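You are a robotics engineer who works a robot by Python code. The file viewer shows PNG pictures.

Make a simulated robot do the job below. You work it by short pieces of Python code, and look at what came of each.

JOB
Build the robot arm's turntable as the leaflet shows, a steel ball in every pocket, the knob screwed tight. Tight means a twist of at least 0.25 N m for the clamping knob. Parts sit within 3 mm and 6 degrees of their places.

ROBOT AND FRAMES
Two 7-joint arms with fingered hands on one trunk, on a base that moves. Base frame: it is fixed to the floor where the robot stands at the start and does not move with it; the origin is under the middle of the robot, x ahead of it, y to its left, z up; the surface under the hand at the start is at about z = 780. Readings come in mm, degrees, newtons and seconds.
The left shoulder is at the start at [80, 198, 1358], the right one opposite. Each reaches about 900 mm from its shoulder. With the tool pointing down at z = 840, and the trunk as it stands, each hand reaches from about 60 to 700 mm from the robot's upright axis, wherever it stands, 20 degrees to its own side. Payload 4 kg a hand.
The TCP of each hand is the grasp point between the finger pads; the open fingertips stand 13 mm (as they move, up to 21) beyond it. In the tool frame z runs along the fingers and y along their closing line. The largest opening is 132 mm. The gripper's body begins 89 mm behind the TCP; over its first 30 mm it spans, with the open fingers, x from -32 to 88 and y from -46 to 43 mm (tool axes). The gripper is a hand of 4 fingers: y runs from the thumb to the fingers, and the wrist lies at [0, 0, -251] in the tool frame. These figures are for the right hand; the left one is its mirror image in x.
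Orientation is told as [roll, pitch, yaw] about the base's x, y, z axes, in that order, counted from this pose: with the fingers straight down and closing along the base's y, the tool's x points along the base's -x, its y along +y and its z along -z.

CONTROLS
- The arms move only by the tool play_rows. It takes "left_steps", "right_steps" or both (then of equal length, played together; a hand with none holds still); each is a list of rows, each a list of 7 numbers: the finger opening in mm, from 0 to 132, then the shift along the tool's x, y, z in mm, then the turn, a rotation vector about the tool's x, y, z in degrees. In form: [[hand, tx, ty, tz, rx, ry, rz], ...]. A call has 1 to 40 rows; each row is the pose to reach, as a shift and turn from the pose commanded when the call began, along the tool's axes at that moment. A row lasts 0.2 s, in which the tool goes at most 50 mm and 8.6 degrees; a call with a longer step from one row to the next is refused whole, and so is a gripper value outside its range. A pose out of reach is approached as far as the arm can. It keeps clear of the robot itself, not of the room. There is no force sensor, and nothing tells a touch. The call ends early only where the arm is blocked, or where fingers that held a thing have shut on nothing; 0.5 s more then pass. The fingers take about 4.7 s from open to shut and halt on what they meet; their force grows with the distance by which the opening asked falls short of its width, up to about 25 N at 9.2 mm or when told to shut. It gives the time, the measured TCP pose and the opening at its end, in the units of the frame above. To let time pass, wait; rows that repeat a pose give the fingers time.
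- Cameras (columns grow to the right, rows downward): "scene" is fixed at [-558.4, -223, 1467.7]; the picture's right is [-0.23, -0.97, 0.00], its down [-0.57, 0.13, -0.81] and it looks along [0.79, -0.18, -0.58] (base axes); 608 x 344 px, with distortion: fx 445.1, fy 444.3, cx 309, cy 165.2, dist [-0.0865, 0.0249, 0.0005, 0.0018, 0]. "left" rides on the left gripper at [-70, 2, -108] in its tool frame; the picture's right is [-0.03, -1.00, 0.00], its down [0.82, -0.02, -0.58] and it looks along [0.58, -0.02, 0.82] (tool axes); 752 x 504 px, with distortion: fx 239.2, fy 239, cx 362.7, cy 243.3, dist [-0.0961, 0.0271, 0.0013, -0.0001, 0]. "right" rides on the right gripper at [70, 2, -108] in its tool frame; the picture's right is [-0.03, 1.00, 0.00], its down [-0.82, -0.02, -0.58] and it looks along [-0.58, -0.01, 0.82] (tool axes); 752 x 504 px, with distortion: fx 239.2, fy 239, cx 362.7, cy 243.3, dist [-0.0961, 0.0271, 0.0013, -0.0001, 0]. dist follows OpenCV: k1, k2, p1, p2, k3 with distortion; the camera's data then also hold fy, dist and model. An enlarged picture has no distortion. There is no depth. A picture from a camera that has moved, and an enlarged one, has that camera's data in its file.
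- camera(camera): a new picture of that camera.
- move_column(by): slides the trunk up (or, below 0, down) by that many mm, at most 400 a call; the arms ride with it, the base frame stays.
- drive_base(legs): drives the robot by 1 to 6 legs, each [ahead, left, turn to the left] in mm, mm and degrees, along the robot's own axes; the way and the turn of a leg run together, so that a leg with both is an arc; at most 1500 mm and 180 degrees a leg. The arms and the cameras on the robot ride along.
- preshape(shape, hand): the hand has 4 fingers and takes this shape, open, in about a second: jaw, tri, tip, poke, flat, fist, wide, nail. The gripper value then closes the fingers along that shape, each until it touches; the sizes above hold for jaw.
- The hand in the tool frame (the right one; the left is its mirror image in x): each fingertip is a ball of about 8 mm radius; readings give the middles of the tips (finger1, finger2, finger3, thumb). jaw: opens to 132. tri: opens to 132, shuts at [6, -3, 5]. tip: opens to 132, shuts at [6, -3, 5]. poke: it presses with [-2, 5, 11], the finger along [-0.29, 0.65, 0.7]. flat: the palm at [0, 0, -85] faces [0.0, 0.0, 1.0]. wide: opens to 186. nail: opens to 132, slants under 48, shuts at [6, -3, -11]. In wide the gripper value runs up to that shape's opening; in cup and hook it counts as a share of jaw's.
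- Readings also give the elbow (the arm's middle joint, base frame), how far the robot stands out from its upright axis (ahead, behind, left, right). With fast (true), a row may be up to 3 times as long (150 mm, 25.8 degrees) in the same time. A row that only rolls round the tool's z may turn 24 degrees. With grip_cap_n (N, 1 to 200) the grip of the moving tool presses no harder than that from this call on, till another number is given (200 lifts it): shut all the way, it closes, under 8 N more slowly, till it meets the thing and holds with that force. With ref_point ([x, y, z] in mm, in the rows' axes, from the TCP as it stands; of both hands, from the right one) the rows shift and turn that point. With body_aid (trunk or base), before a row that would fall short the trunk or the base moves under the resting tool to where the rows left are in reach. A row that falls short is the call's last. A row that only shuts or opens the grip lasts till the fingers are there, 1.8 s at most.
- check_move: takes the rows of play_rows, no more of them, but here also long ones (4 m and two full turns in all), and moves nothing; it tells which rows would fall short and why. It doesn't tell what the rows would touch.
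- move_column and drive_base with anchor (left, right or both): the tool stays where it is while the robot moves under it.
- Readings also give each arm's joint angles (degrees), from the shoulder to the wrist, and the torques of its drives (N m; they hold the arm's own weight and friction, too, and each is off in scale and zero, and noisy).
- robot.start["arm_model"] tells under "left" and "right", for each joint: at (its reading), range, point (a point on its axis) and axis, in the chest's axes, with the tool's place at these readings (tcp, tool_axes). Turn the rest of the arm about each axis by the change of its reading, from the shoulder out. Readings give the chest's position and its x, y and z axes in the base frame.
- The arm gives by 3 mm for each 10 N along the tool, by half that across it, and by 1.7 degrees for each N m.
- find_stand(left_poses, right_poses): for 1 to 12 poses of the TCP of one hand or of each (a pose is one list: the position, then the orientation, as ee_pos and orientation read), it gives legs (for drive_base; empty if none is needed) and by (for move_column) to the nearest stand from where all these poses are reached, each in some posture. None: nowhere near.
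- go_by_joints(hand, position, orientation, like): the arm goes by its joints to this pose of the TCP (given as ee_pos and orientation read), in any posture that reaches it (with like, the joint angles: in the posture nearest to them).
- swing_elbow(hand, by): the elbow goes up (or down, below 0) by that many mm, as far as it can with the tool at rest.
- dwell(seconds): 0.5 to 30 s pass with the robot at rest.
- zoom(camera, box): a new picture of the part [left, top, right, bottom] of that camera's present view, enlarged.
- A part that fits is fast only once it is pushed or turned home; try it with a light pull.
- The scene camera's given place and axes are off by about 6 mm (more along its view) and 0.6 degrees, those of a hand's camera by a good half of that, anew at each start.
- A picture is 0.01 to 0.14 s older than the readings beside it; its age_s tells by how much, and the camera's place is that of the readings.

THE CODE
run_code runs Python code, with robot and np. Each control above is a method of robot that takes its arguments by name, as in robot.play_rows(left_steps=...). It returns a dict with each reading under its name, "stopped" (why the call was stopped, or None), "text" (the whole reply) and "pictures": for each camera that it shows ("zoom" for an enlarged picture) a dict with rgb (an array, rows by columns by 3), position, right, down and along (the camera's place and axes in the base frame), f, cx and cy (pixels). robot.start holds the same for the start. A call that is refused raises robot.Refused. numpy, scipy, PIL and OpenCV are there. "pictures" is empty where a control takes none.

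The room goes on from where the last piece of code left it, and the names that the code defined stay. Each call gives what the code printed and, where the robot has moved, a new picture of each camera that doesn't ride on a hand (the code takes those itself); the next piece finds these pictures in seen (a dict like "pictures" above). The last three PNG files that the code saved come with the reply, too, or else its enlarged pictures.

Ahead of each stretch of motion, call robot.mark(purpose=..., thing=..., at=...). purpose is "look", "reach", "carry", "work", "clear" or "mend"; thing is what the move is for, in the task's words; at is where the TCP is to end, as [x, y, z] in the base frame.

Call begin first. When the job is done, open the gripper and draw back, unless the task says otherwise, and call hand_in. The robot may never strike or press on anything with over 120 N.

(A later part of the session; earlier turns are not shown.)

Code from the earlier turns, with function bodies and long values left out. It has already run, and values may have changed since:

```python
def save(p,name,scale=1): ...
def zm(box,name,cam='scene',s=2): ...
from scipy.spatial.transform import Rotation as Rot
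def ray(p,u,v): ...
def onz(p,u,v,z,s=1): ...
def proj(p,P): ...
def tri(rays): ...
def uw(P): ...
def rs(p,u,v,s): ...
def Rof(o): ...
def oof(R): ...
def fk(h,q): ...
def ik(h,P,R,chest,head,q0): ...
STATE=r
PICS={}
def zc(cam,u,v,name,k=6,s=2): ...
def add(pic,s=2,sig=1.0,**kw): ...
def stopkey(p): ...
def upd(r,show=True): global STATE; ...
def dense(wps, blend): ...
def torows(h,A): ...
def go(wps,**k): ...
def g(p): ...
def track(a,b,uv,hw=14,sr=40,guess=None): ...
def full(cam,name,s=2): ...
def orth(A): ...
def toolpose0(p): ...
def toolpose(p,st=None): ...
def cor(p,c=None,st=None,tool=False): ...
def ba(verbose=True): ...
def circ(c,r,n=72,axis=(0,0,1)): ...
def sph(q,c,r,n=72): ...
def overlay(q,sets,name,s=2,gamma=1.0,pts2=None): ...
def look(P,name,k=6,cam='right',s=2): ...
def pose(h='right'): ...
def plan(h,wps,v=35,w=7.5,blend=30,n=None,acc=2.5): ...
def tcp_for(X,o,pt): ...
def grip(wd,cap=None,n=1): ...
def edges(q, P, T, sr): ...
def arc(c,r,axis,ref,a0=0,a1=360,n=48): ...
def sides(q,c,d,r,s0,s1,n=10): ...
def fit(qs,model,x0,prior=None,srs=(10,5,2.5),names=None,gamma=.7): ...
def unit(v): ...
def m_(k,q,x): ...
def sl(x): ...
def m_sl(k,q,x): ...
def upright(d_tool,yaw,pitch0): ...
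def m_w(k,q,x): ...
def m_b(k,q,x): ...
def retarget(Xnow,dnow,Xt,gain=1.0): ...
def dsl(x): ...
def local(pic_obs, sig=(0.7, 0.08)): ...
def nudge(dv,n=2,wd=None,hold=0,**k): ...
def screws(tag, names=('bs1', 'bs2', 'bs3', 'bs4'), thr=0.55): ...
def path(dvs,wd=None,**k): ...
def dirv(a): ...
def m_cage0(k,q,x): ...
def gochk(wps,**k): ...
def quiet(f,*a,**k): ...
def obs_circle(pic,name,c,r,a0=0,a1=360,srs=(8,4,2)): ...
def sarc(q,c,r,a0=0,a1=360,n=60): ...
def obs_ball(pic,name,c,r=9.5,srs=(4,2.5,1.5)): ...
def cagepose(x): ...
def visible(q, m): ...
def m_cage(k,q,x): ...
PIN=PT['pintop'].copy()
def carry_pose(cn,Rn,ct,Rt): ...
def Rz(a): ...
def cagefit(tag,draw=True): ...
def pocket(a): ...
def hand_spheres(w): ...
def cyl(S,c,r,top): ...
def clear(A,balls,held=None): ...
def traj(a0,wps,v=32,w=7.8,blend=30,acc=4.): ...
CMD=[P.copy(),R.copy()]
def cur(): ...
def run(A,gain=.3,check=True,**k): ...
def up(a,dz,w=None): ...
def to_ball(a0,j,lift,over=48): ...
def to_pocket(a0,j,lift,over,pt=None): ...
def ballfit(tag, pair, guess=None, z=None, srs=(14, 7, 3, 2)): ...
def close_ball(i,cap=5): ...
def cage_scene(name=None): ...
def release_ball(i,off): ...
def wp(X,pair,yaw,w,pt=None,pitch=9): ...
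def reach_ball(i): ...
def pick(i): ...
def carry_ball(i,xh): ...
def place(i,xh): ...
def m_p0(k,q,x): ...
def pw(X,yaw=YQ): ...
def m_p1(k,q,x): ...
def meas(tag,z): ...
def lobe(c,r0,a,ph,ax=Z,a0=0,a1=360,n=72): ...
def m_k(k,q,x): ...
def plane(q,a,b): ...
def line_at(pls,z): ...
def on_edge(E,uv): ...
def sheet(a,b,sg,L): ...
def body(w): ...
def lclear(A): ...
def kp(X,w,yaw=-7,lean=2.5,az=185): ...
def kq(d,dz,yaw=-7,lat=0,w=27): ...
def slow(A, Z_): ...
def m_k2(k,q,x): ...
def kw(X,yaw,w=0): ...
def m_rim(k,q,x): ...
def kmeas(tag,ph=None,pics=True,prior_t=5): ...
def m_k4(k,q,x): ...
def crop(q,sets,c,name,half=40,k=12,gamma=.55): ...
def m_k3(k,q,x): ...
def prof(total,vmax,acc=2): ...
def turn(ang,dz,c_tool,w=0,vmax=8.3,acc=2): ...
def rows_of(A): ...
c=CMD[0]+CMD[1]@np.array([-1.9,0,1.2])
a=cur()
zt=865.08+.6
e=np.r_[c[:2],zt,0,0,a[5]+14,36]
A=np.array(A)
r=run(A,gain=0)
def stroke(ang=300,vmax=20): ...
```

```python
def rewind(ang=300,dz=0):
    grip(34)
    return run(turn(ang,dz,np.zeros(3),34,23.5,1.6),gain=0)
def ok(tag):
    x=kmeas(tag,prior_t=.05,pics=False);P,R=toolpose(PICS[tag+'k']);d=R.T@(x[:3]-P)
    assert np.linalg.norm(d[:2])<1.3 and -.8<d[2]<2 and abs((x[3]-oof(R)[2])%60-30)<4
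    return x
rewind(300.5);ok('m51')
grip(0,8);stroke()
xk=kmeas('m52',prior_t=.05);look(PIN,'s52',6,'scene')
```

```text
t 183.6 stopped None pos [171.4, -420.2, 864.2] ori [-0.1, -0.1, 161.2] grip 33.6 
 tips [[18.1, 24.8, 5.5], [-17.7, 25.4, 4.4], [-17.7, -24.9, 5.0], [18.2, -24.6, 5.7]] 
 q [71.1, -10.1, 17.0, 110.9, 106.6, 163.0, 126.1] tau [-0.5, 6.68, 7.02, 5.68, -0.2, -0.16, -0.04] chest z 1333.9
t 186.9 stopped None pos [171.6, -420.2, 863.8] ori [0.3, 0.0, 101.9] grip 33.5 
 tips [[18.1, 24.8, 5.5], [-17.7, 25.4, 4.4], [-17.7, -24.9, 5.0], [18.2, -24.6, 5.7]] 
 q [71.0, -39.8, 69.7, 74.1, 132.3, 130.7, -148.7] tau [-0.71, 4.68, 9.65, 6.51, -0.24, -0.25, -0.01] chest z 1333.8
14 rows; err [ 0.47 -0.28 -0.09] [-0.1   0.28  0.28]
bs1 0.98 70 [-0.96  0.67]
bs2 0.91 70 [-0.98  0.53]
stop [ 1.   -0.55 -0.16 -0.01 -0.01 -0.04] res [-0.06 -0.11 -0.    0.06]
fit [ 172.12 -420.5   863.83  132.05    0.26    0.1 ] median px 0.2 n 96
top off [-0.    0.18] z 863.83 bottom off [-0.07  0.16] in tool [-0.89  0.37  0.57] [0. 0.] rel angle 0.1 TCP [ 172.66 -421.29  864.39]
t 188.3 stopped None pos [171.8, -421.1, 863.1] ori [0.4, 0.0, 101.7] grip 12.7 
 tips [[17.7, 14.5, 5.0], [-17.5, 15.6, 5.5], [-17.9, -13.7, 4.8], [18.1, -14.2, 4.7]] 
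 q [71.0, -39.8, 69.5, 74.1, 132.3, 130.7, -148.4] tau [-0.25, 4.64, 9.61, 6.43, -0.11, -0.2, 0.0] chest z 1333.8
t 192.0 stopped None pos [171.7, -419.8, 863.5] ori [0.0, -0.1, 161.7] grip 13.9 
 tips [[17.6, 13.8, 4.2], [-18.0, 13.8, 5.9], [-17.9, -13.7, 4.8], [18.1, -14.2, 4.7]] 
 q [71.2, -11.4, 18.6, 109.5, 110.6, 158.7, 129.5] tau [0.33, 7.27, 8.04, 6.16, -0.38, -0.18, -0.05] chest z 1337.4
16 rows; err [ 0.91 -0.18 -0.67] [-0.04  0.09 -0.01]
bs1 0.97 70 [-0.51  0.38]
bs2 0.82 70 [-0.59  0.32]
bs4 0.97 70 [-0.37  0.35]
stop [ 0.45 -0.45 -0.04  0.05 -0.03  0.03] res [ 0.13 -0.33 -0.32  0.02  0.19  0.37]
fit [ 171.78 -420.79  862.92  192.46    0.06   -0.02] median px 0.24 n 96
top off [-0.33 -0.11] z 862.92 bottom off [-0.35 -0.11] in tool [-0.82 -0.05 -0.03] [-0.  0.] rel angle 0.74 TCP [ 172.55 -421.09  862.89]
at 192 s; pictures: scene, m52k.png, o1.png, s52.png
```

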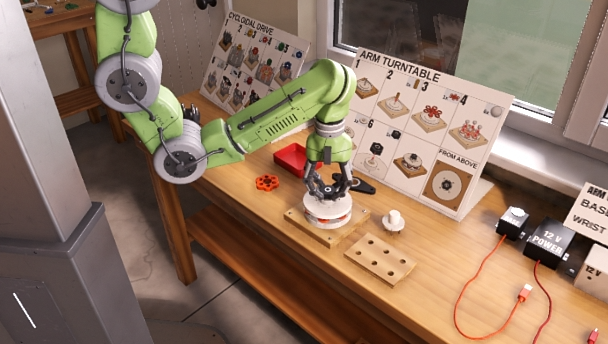

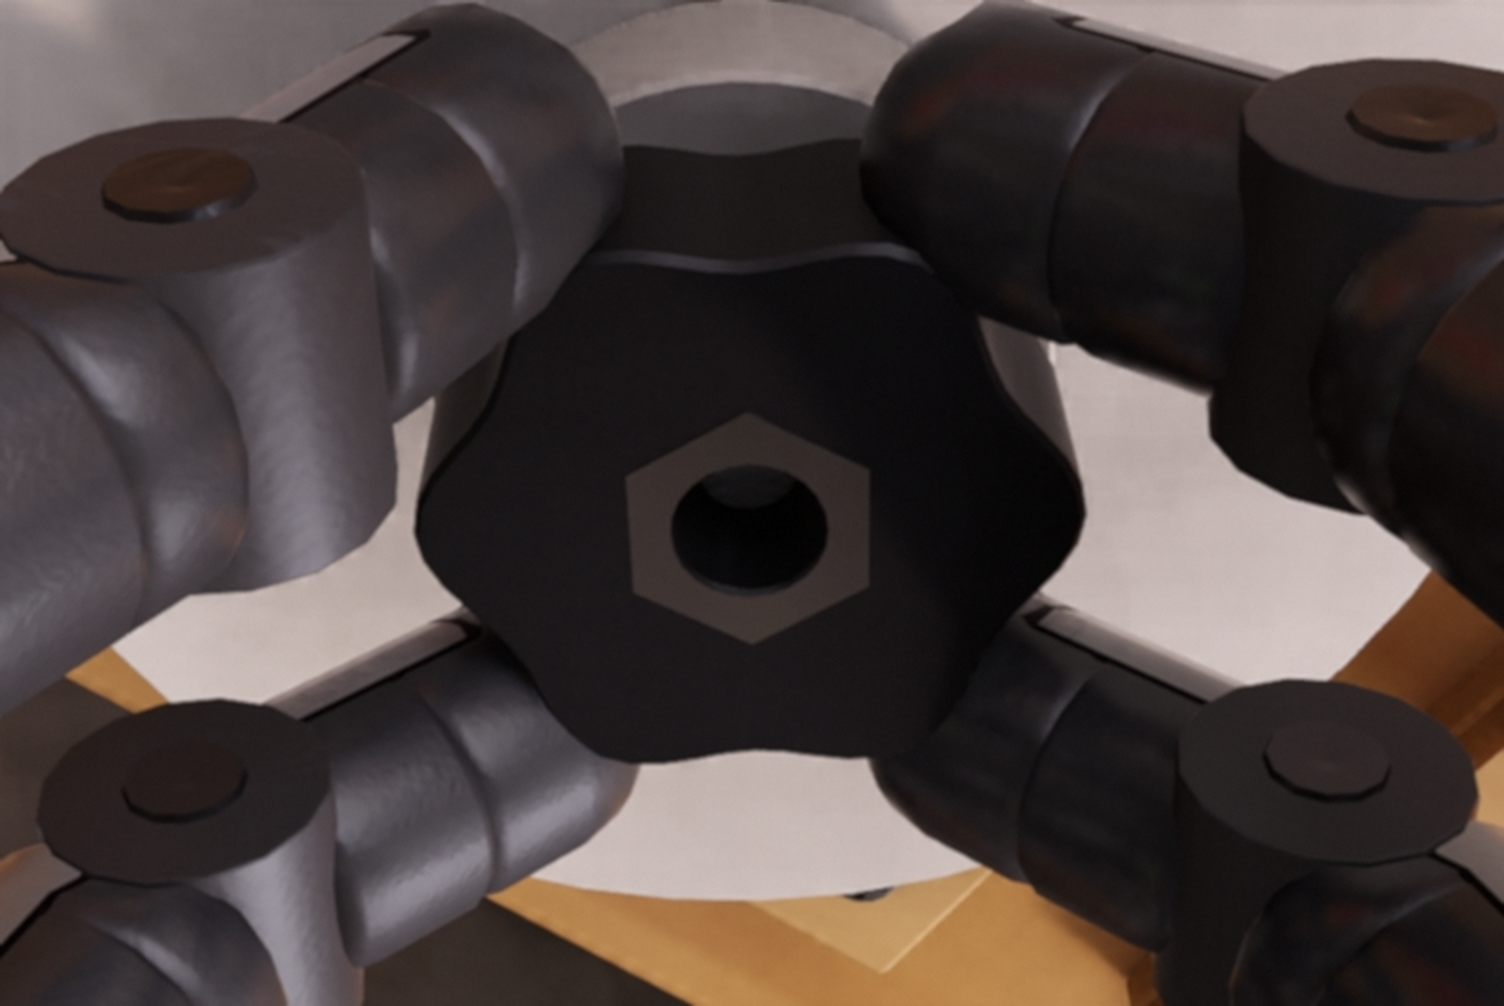

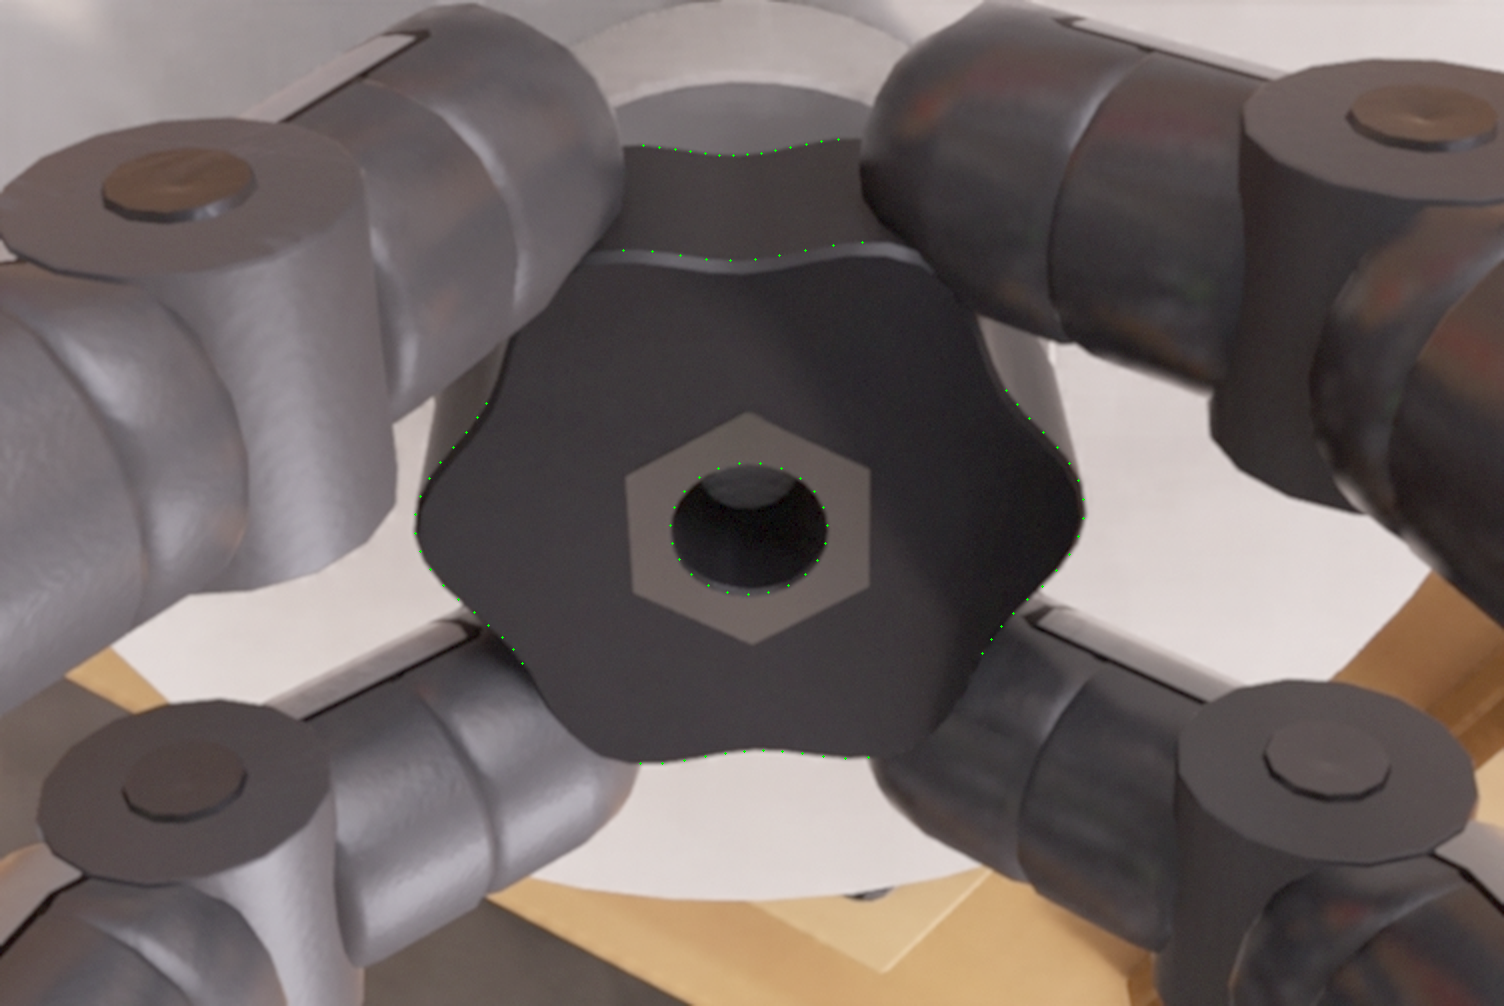

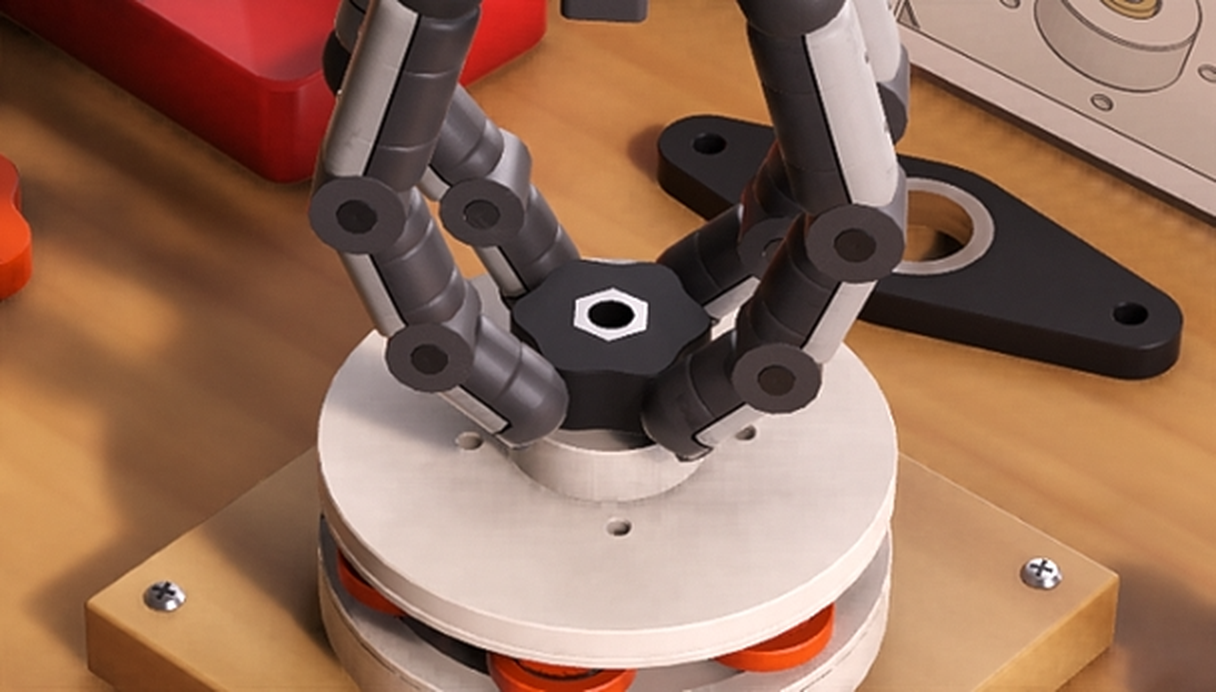

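```python
def rewind(ang=300,d=(0,0,0)):
    grip(34);A=turn(ang,0,np.zeros(3),34,23.5,1.6);A[:,:3]+=np.linspace(0,1,len(A)+1)[1:,None]*np.array(d)
    return run(A,gain=0)
rewind(300.3,(-.4,.45,.5));ok('m53')
grip(0,8);stroke(300,18)
xk=kmeas('m54',prior_t=.05);look(PIN,'s54',6,'scene')
```

```text
t 193.3 stopped None pos [171.2, -420.2, 863.9] ori [0.0, -0.2, 161.8] grip 33.7 
 tips [[18.7, 24.8, 5.5], [-18.8, 24.6, 4.2], [-17.7, -24.8, 4.9], [19.1, -25.4, 5.0]] 
 q [71.2, -11.4, 18.9, 109.3, 110.3, 158.9, 129.1] tau [-0.41, 6.95, 7.19, 5.89, -0.2, -0.1, -0.03] chest z 1337.5
t 196.6 stopped None pos [171.7, -420.3, 864.9] ori [0.2, 0.1, 101.8] grip 33.8 
 tips [[18.7, 24.8, 5.5], [-18.8, 24.6, 4.2], [-17.7, -24.8, 4.9], [19.1, -25.4, 5.0]] 
 q [71.1, -40.2, 70.1, 73.5, 133.0, 129.8, -148.1] tau [-0.92, 5.21, 9.47, 6.37, -0.18, -0.23, -0.12] chest z 1337.4
14 rows; err [ 0.71 -0.64  0.4 ] [-0.15  0.28 -0.1 ]
bs1 0.98 70 [-0.98  0.17]
bs2 0.91 70 [-1.03  0.25]
stop [ 0.94 -0.24 -0.02 -0.   -0.02  0.04] res [ 0.01  0.05 -0.06 -0.06]
fit [ 172.23 -420.44  862.76  132.52    0.26    0.14] median px 0.21 n 96
top off [0.11 0.24] z 862.76 bottom off [0.05 0.2 ] in tool [-0.48  0.11  1.73] [0. 0.] rel angle 0.58 TCP [ 172.44 -420.88  864.49]
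t 198.0 stopped None pos [170.7, -421.6, 863.1] ori [0.3, 0.1, 101.9] grip 13.8 
 tips [[17.1, 14.1, 4.4], [-17.1, 13.9, 3.9], [-17.3, -14.1, 4.9], [19.1, -14.7, 4.9]] 
 q [71.0, -40.1, 69.9, 73.6, 133.0, 129.6, -148.1] tau [-0.24, 5.65, 9.76, 6.5, -0.09, -0.14, -0.07] chest z 1337.4
t 202.0 stopped None pos [170.2, -419.1, 863.5] ori [-0.1, 0.2, 161.9] grip 13.7 
 tips [[17.1, 14.1, 4.4], [-17.1, 13.9, 3.9], [-17.3, -14.1, 4.9], [19.1, -14.7, 4.9]] 
 q [71.5, -12.1, 19.5, 108.4, 113.2, 156.0, 131.4] tau [0.84, 6.62, 6.7, 5.79, -1.01, -0.84, -0.08] chest z 1339.7
18 rows; err [ 0.1  -0.8   0.23] [ 0.01 -0.12 -0.07]
bs1 0.96 70 [-1.41 -0.26]
bs2 0.82 70 [-2.14  0.09]
bs4 0.97 70 [-0.93  0.45]
stop [ 1.3  -0.26 -0.55  0.04 -0.04  0.33] res [-0.32 -0.22 -0.08 -0.27  0.48  0.47]
fit [ 171.78 -420.67  861.96  193.19   -0.16   -0.05] median px 0.21 n 96
top off [-0.33  0.  ] z 861.96 bottom off [-0.3   0.02] in tool [-0.5  -0.25  0.78] [ 0.01 -0.  ] rel angle 0.93 TCP [ 172.18 -421.07  862.73]
at 202 s; pictures: scene, m54k.png, o1.png, s54.png
```

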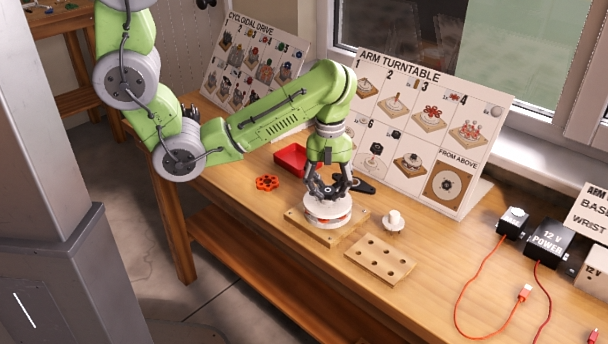

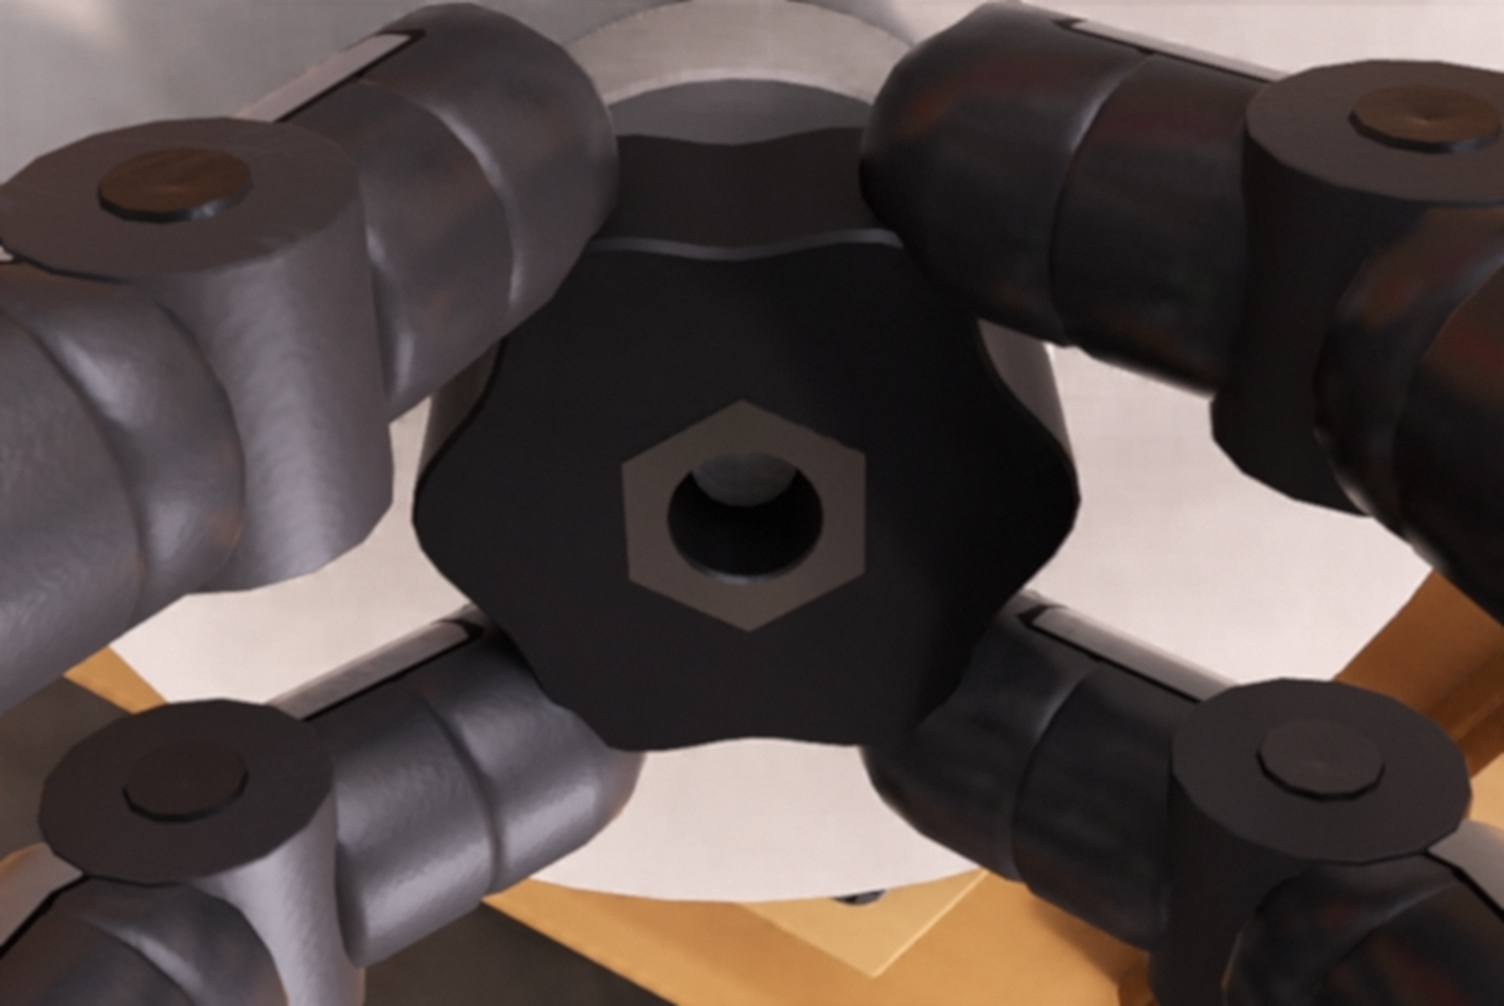

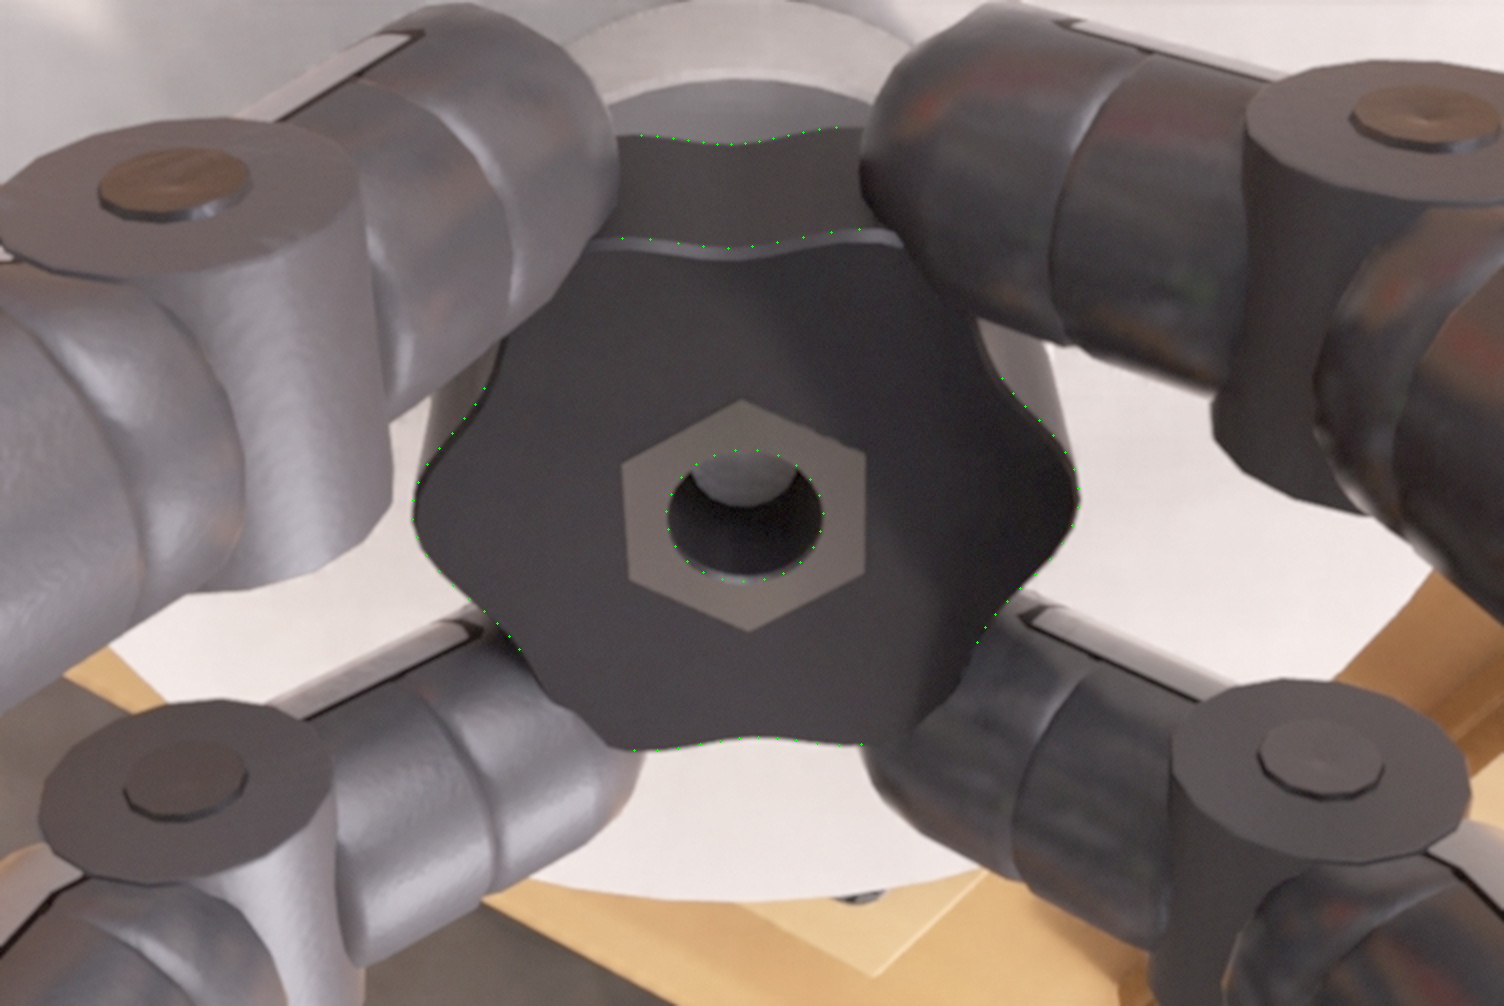

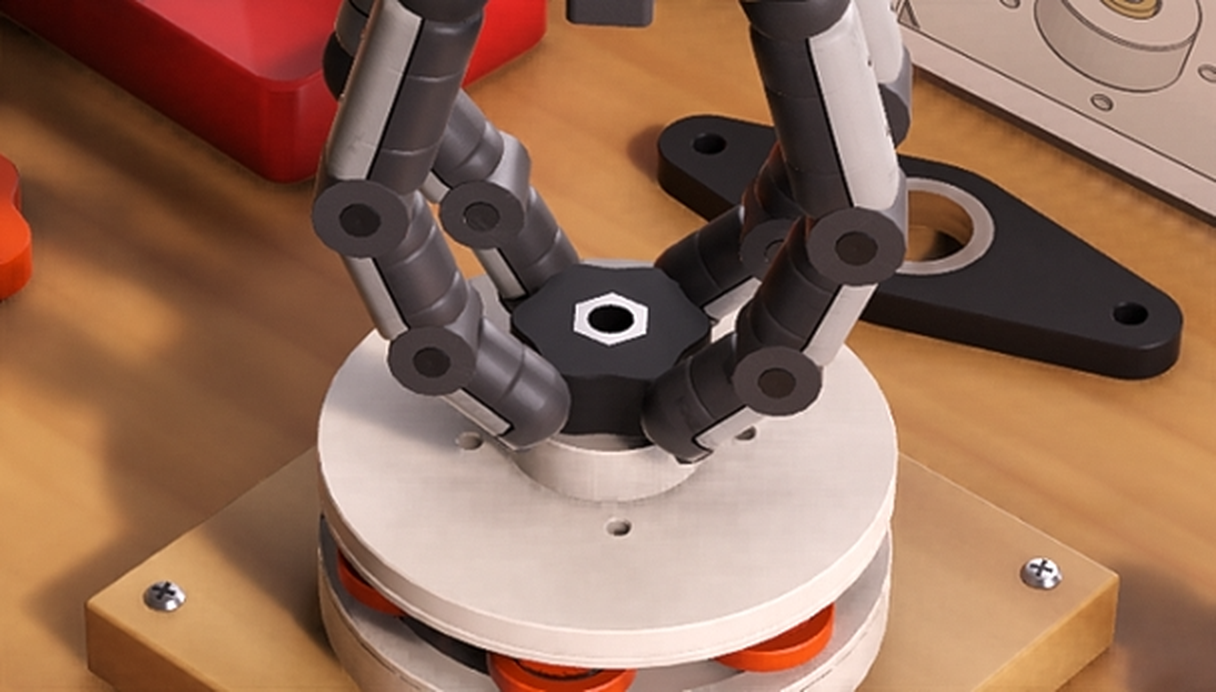

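```python
rewind(301,(-.1,.1,-.3));ok('m55')
grip(0,14)
LOG=[]
def lag():
    P,R=pose();return np.degrees(Rot.from_matrix(R@CMD[1].T).as_rotvec())[2]
for i in range(11):
    r=run(turn(-25,-1.25*25/360,np.zeros(3),0,13,1),gain=0,check=False)
    t7=STATE['right_joint torques'][6];LOG.append((25*(i+1),t7,round(lag(),2)))
    if abs(t7+.04)>.13: break
print(LOG)
xk=kmeas('m56',prior_t=.05);look(PIN,'s56',6,'scene')
```

```text
t 203.2 stopped None pos [170.6, -420.9, 863.1] ori [-0.1, 0.1, 161.8] grip 33.7 
 tips [[17.8, 25.3, 4.7], [-17.8, 25.4, 5.1], [-17.8, -25.0, 5.7], [17.4, -25.2, 4.6]] 
 q [71.5, -12.1, 19.5, 108.3, 113.2, 155.9, 131.6] tau [-0.64, 6.96, 7.31, 5.64, -0.23, -0.15, -0.02] chest z 1340.2
t 206.4 stopped None pos [170.5, -419.9, 862.1] ori [-0.1, 0.1, 103.1] grip 33.6 
 tips [[17.8, 25.3, 4.7], [-17.8, 25.4, 5.1], [-17.8, -25.0, 5.7], [17.4, -25.2, 4.6]] 
 q [71.5, -39.6, 68.7, 73.7, 134.0, 128.8, -149.0] tau [-0.25, 4.66, 9.74, 6.25, -0.28, -0.13, -0.09] chest z 1340.2
14 rows; err [-0.21 -0.29 -0.39] [-0.1  -0.08  0.11]
bs1 0.97 70 [-1.75  0.23]
bs2 0.91 70 [-1.89  0.26]
stop [ 1.76 -0.26 -0.16  0.   -0.03  0.04] res [-0.    0.02 -0.09 -0.05]
fit [ 172.22 -420.48  861.8   132.41   -0.11    0.1 ] median px 0.22 n 95
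top off [0.11 0.2 ] z 861.8 bottom off [0.13 0.17] in tool [0.02 0.02 0.41] [ 0.01 -0.  ] rel angle -0.74 TCP [ 172.24 -420.46  862.2 ]
t 208.1 stopped None pos [171.4, -419.7, 861.9] ori [0.0, 0.1, 103.1] grip 15.0 
 tips [[17.7, 15.2, 4.4], [-18.6, 12.6, 5.4], [-18.7, -14.1, 5.4], [18.9, -15.0, 4.7]] 
 q [71.5, -39.7, 68.6, 73.8, 133.9, 128.7, -148.9] tau [0.13, 5.92, 10.61, 7.18, -0.46, -0.52, 0.03] chest z 1340.2
t 208.9 stopped None pos [171.9, -419.5, 861.7] ori [0.1, -0.1, 77.9] grip 14.8 
 tips [[18.3, 14.6, 4.0], [-18.6, 11.7, 3.8], [-17.6, -13.8, 4.4], [18.9, -15.0, 4.7]] 
 q [71.3, -37.5, 64.8, 76.7, 132.3, 131.0, -125.1] tau [0.46, 7.51, 10.89, 7.67, -0.55, -0.65, -0.05] chest z 1340.2
2 rows; err [ 0.71 -0.15 -1.13] [ 0.07  0.15 -0.05]
t 209.6 stopped None pos [171.7, -418.2, 862.6] ori [0.2, 0.0, 53.0] grip 14.8 
 tips [[18.3, 14.6, 4.0], [-18.6, 11.7, 3.8], [-17.6, -13.8, 4.4], [18.9, -15.0, 4.7]] 
 q [71.2, -35.3, 60.9, 79.7, 130.7, 133.4, -101.7] tau [-0.04, 7.47, 10.68, 7.57, -0.68, -0.74, -0.07] chest z 1340.8
2 rows; err [ 1.37  0.51 -0.25] [0.17 0.12 0.02]
t 210.3 stopped None pos [172.1, -418.3, 862.5] ori [0.0, 0.0, 27.9] grip 14.8 
 tips [[18.3, 14.6, 4.0], [-18.6, 11.7, 3.8], [-17.6, -13.8, 4.4], [18.9, -15.0, 4.7]] 
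 q [71.3, -33.1, 56.9, 82.7, 129.2, 135.8, -78.4] tau [0.53, 7.31, 10.38, 7.01, -1.31, -1.06, 0.02] chest z 1340.8
2 rows; err [ 1.39  0.72 -0.46] [ 0.14 -0.   -0.13]
t 211.2 stopped None pos [172.7, -420.1, 861.6] ori [-0.2, 0.2, 3.0] grip 14.8 
 tips [[18.3, 14.6, 4.0], [-18.6, 11.7, 3.8], [-17.6, -13.8, 4.4], [18.3, -14.3, 5.5]] 
 q [71.3, -31.0, 52.6, 86.4, 127.7, 137.7, -54.8] tau [2.24, 6.3, 9.39, 6.62, -1.5, -1.06, 0.02] chest z 1340.9
2 rows; err [ 2.11 -0.59 -0.57] [-0.13  0.14  0.01]
t 212.0 stopped None pos [172.1, -420.1, 860.7] ori [-0.2, -0.1, -22.0] grip 14.8 
 tips [[18.3, 14.6, 4.0], [-18.6, 11.7, 3.8], [-17.6, -13.8, 4.4], [18.3, -14.3, 5.5]] 
 q [71.3, -28.5, 48.3, 89.4, 126.2, 140.1, -31.4] tau [2.65, 6.58, 9.64, 6.62, -1.69, -1.1, 0.04] chest z 1340.9
2 rows; err [ 2.04 -0.73 -0.38] [-0.23 -0.08 -0.02]
t 212.8 stopped None pos [172.1, -420.5, 860.5] ori [-0.2, -0.2, -47.0] grip 14.8 
 tips [[18.3, 14.6, 4.0], [-18.6, 11.7, 3.8], [-17.6, -13.8, 4.4], [18.3, -14.3, 5.5]] 
 q [71.2, -26.0, 43.9, 92.5, 124.5, 142.2, -8.0] tau [2.03, 4.73, 7.64, 5.83, -1.53, -0.75, -0.04] chest z 1341.0
2 rows; err [ 1.99 -1.17 -1.16] [-0.29 -0.04  0.06]
t 213.5 stopped None pos [172.7, -420.5, 862.4] ori [-0.1, -0.4, -72.1] grip 14.5 
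 tips [[18.3, 14.6, 4.0], [-18.0, 12.7, 5.1], [-17.6, -13.8, 4.4], [18.3, -14.3, 5.5]] 
 q [71.3, -23.5, 39.5, 95.5, 122.6, 144.6, 15.1] tau [1.85, 5.83, 8.43, 6.41, -1.4, -0.73, 0.06] chest z 1340.9
2 rows; err [ 2.11 -1.41 -0.21] [-0.36 -0.03 -0.05]
t 214.4 stopped None pos [172.3, -420.7, 862.2] ori [-0.2, -0.4, -97.2] grip 14.4 
 tips [[18.3, 14.6, 4.0], [-18.0, 12.7, 5.1], [-17.6, -13.8, 4.4], [18.3, -14.3, 5.5]] 
 q [71.2, -21.0, 34.8, 98.7, 120.8, 146.7, 38.6] tau [0.66, 4.16, 6.87, 5.24, -0.81, 0.02, -0.02] chest z 1342.2
2 rows; err [ 1.6  -1.53 -0.37] [-0.38  0.15 -0.18]
t 215.3 stopped None pos [170.9, -422.0, 860.8] ori [-0.1, -0.4, -122.2] grip 14.5 
 tips [[18.3, 14.6, 4.0], [-18.0, 12.7, 5.1], [-17.6, -13.8, 4.4], [18.3, -14.3, 5.5]] 
 q [71.1, -18.3, 30.4, 101.5, 118.6, 149.2, 61.6] tau [0.01, 5.31, 7.18, 5.57, -0.18, 0.23, 0.0] chest z 1342.1
2 rows; err [ 0.97 -2.34 -0.99] [-0.3   0.25 -0.12]
t 216.2 stopped None pos [170.5, -421.9, 860.8] ori [0.0, 0.0, -147.1] grip 14.4 
 tips [[18.3, 14.6, 4.0], [-18.6, 12.2, 4.8], [-18.5, -13.9, 5.1], [18.3, -14.3, 5.5]] 
 q [71.2, -15.7, 25.9, 104.1, 116.5, 151.8, 84.3] tau [-1.11, 6.56, 8.07, 6.05, 0.23, 0.64, 0.01] chest z 1340.2
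2 rows; err [ 0.28 -2.51 -0.92] [-0.03  0.09 -0.08]
t 217.1 stopped None pos [169.4, -420.8, 860.5] ori [0.0, 0.0, -172.0] grip 14.4 
 tips [[18.3, 14.6, 4.0], [-18.4, 13.1, 5.1], [-17.9, -12.6, 4.2], [18.3, -14.3, 5.5]] 
 q [71.3, -13.3, 21.3, 107.2, 114.7, 154.0, 107.1] tau [-0.57, 6.49, 8.21, 6.42, 0.13, 0.36, 0.04] chest z 1340.2
2 rows; err [-0.61 -1.61 -0.86] [-0.11  0.06  0.11]
[(25, -0.05, np.float64(-0.05)), (50, -0.07, np.float64(0.02)), (75, 0.02, np.float64(-0.13)), (100, 0.02, np.float64(0.01)), (125, 0.04, np.float64(-0.02)), (150, -0.04, np.float64(0.06)), (175, 0.06, np.float64(-0.05)), (200, -0.02, np.float64(-0.18)), (225, 0.0, np.float64(-0.12)), (250, 0.01, np.float64(-0.08)), (275, 0.04, np.float64(0.11))]
bs1 0.96 70 [-1.32 -0.56]
bs4 0.97 70 [-1.1  -0.53]
stop [ 1.25  0.44  0.12  0.01 -0.02  0.08] res [-0.08 -0.16  0.07  0.13]
fit [ 171.8  -420.69  861.18 -141.08    0.04    0.1 ] median px 0.23 n 93
top off [-0.32 -0.01] z 861.18 bottom off [-0.33 -0.04] in tool [ 0.52 -0.31 -0.12] [-0.  0.] rel angle 0.73 TCP [ 171.33 -421.08  861.06]
at 217 s; pictures: scene, m56k.png, o1.png, s56.png
```

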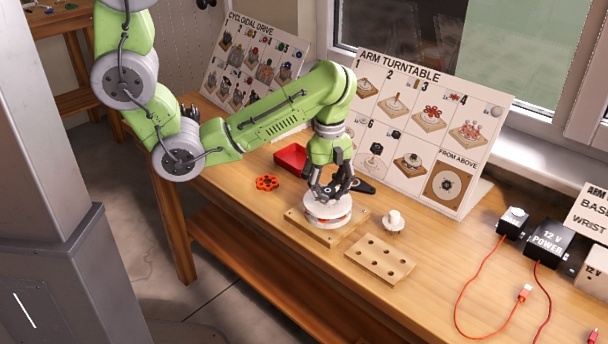

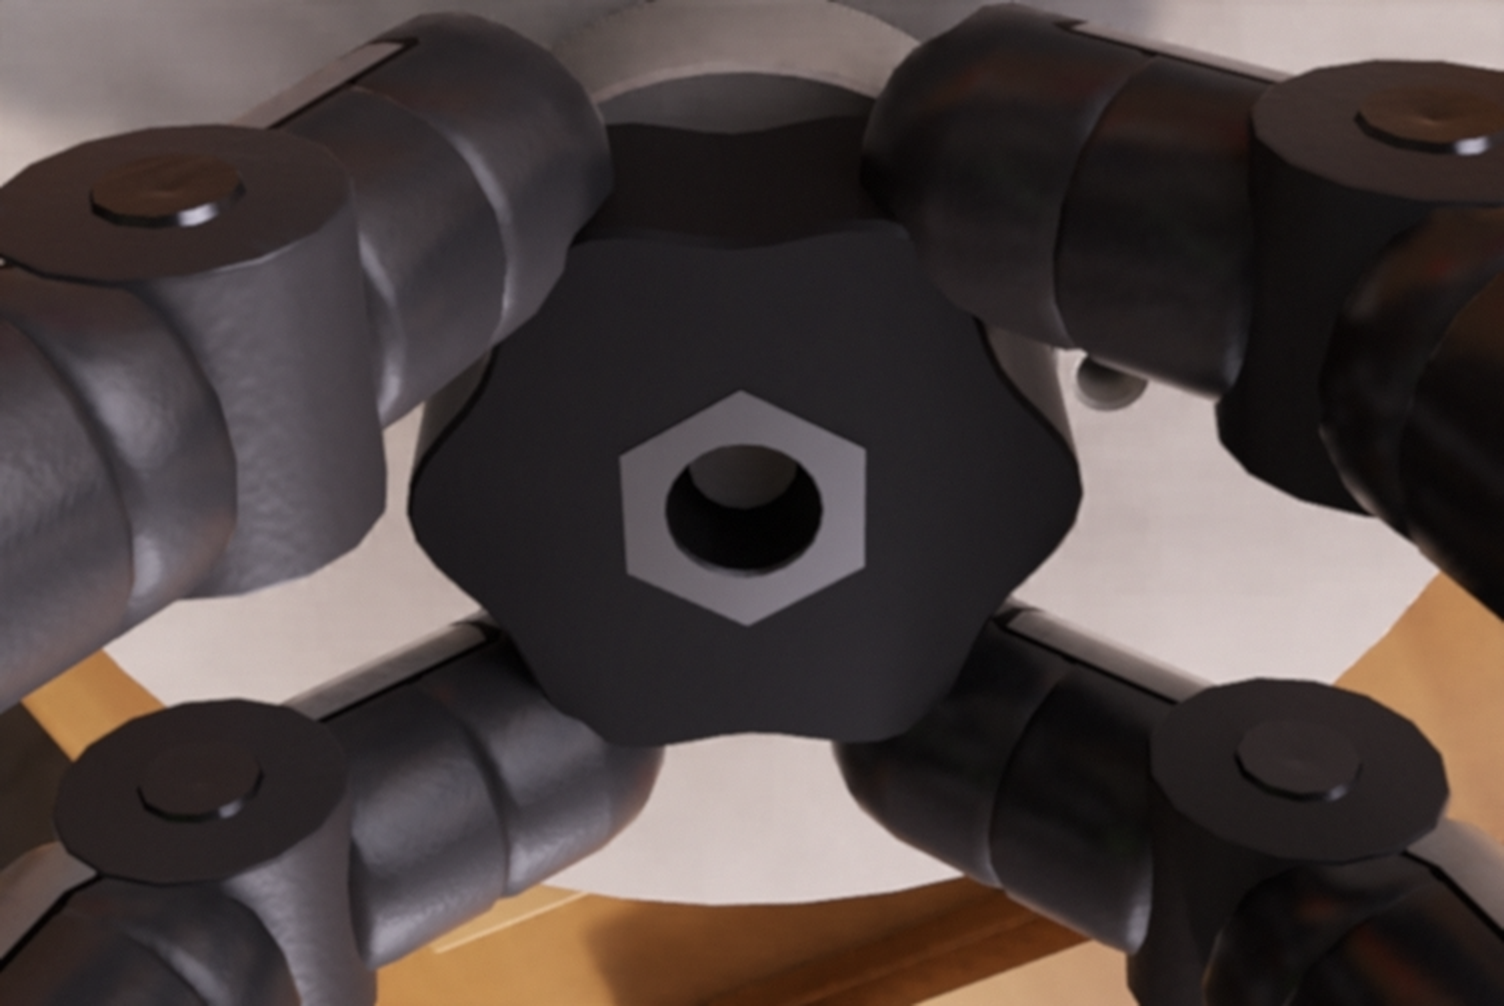

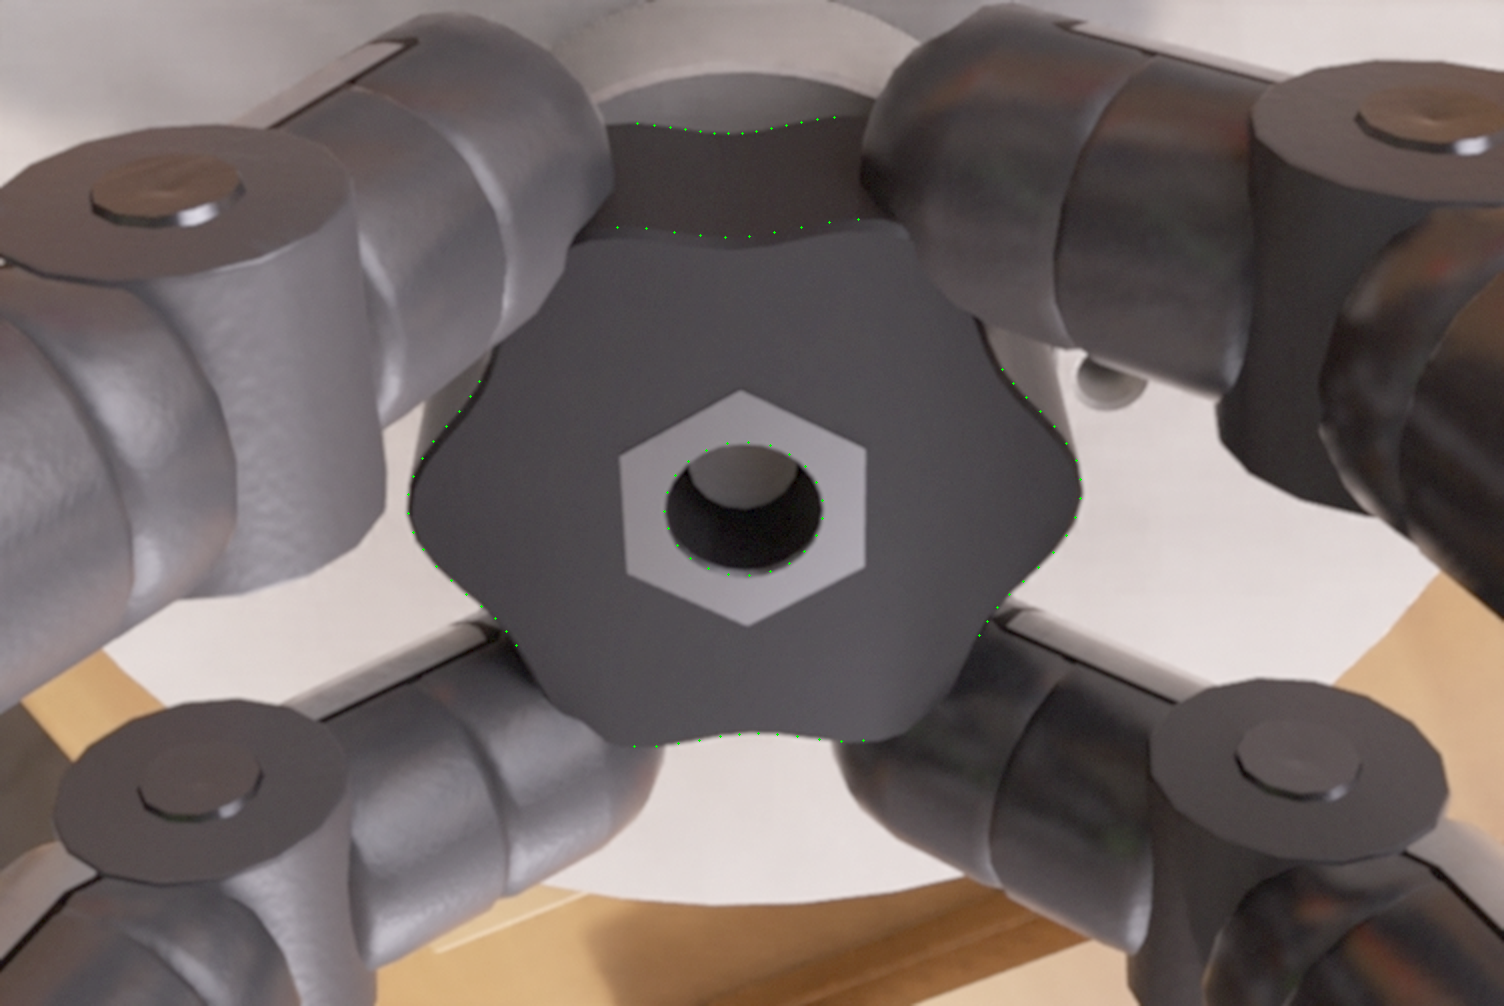

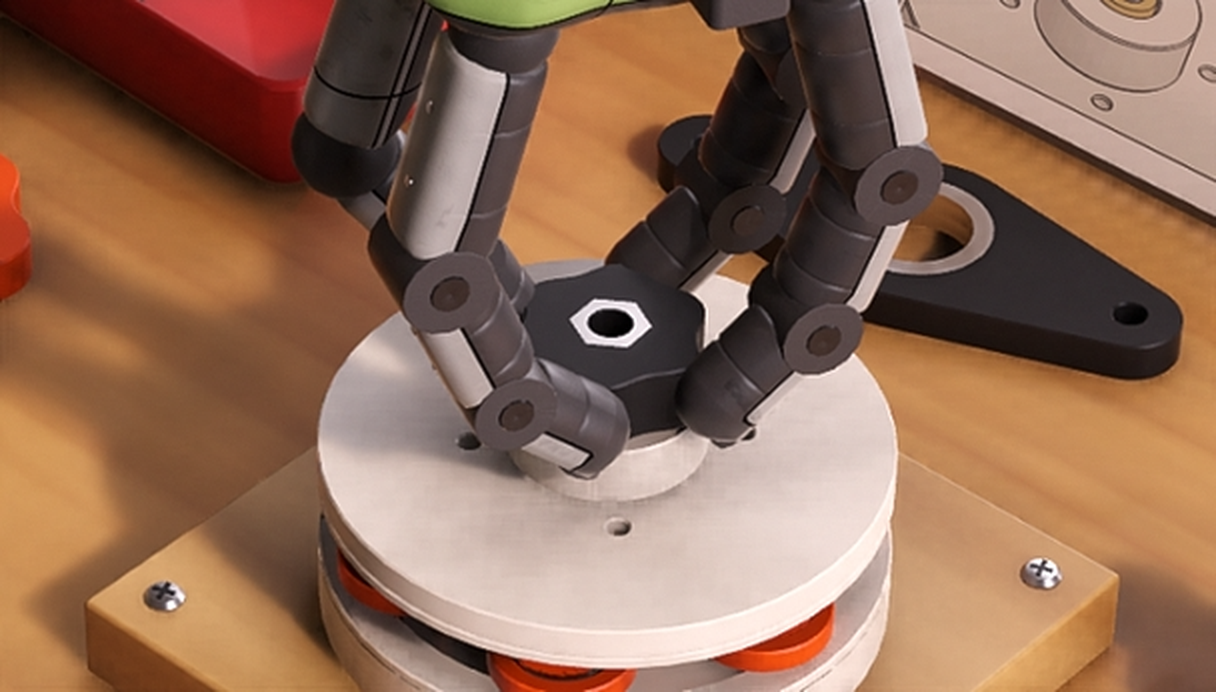

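```python
for i in range(3):
    r=run(turn(-20,-1.25*20/360,np.zeros(3),0,13,1),gain=0)
    t7=STATE['right_joint torques'][6];LOG.append((275+20*(i+1),t7,round(lag(),2)))
    if abs(t7+.02)>.12: break
print(LOG[-3:])
xk=kmeas('m57',prior_t=.05,pics=False)
```

```text
t 218.7 stopped None pos [169.8, -420.1, 860.4] ori [0.0, -0.2, 168.4] grip 14.4 
 tips [[17.9, 13.8, 5.6], [-18.4, 13.1, 5.1], [-18.2, -12.1, 4.4], [18.3, -14.3, 5.5]] 
 q [71.4, -11.4, 17.8, 109.4, 113.0, 155.9, 125.1] tau [0.03, 6.04, 7.51, 5.97, -0.3, 0.18, 0.12] chest z 1340.8
2 rows; err [ 0.03 -0.52 -0.77] [0.05 0.18 0.41]
[(250, 0.01, np.float64(-0.08)), (275, 0.04, np.float64(0.11)), (295, 0.12, np.float64(0.41))]
bs1 0.96 70 [-0.72 -0.02]
bs2 0.81 70 [-0.78  0.06]
bs4 0.97 70 [-0.56  0.1 ]
stop [ 0.66 -0.08 -0.03 -0.   -0.02  0.07] res [-0.09 -0.28 -0.16  0.1   0.27  0.21]
fit [ 171.87 -420.69  860.91  201.87    0.16   -0.05] median px 0.23 n 96
top off [-0.25 -0.01] z 860.91 bottom off [-0.29 -0.  ] in tool [0.52 0.08 0.02] [-0.  0.] rel angle 3.39 TCP [ 171.37 -420.51  860.93]
at 219 s; pictures: scene, m57k.png
```

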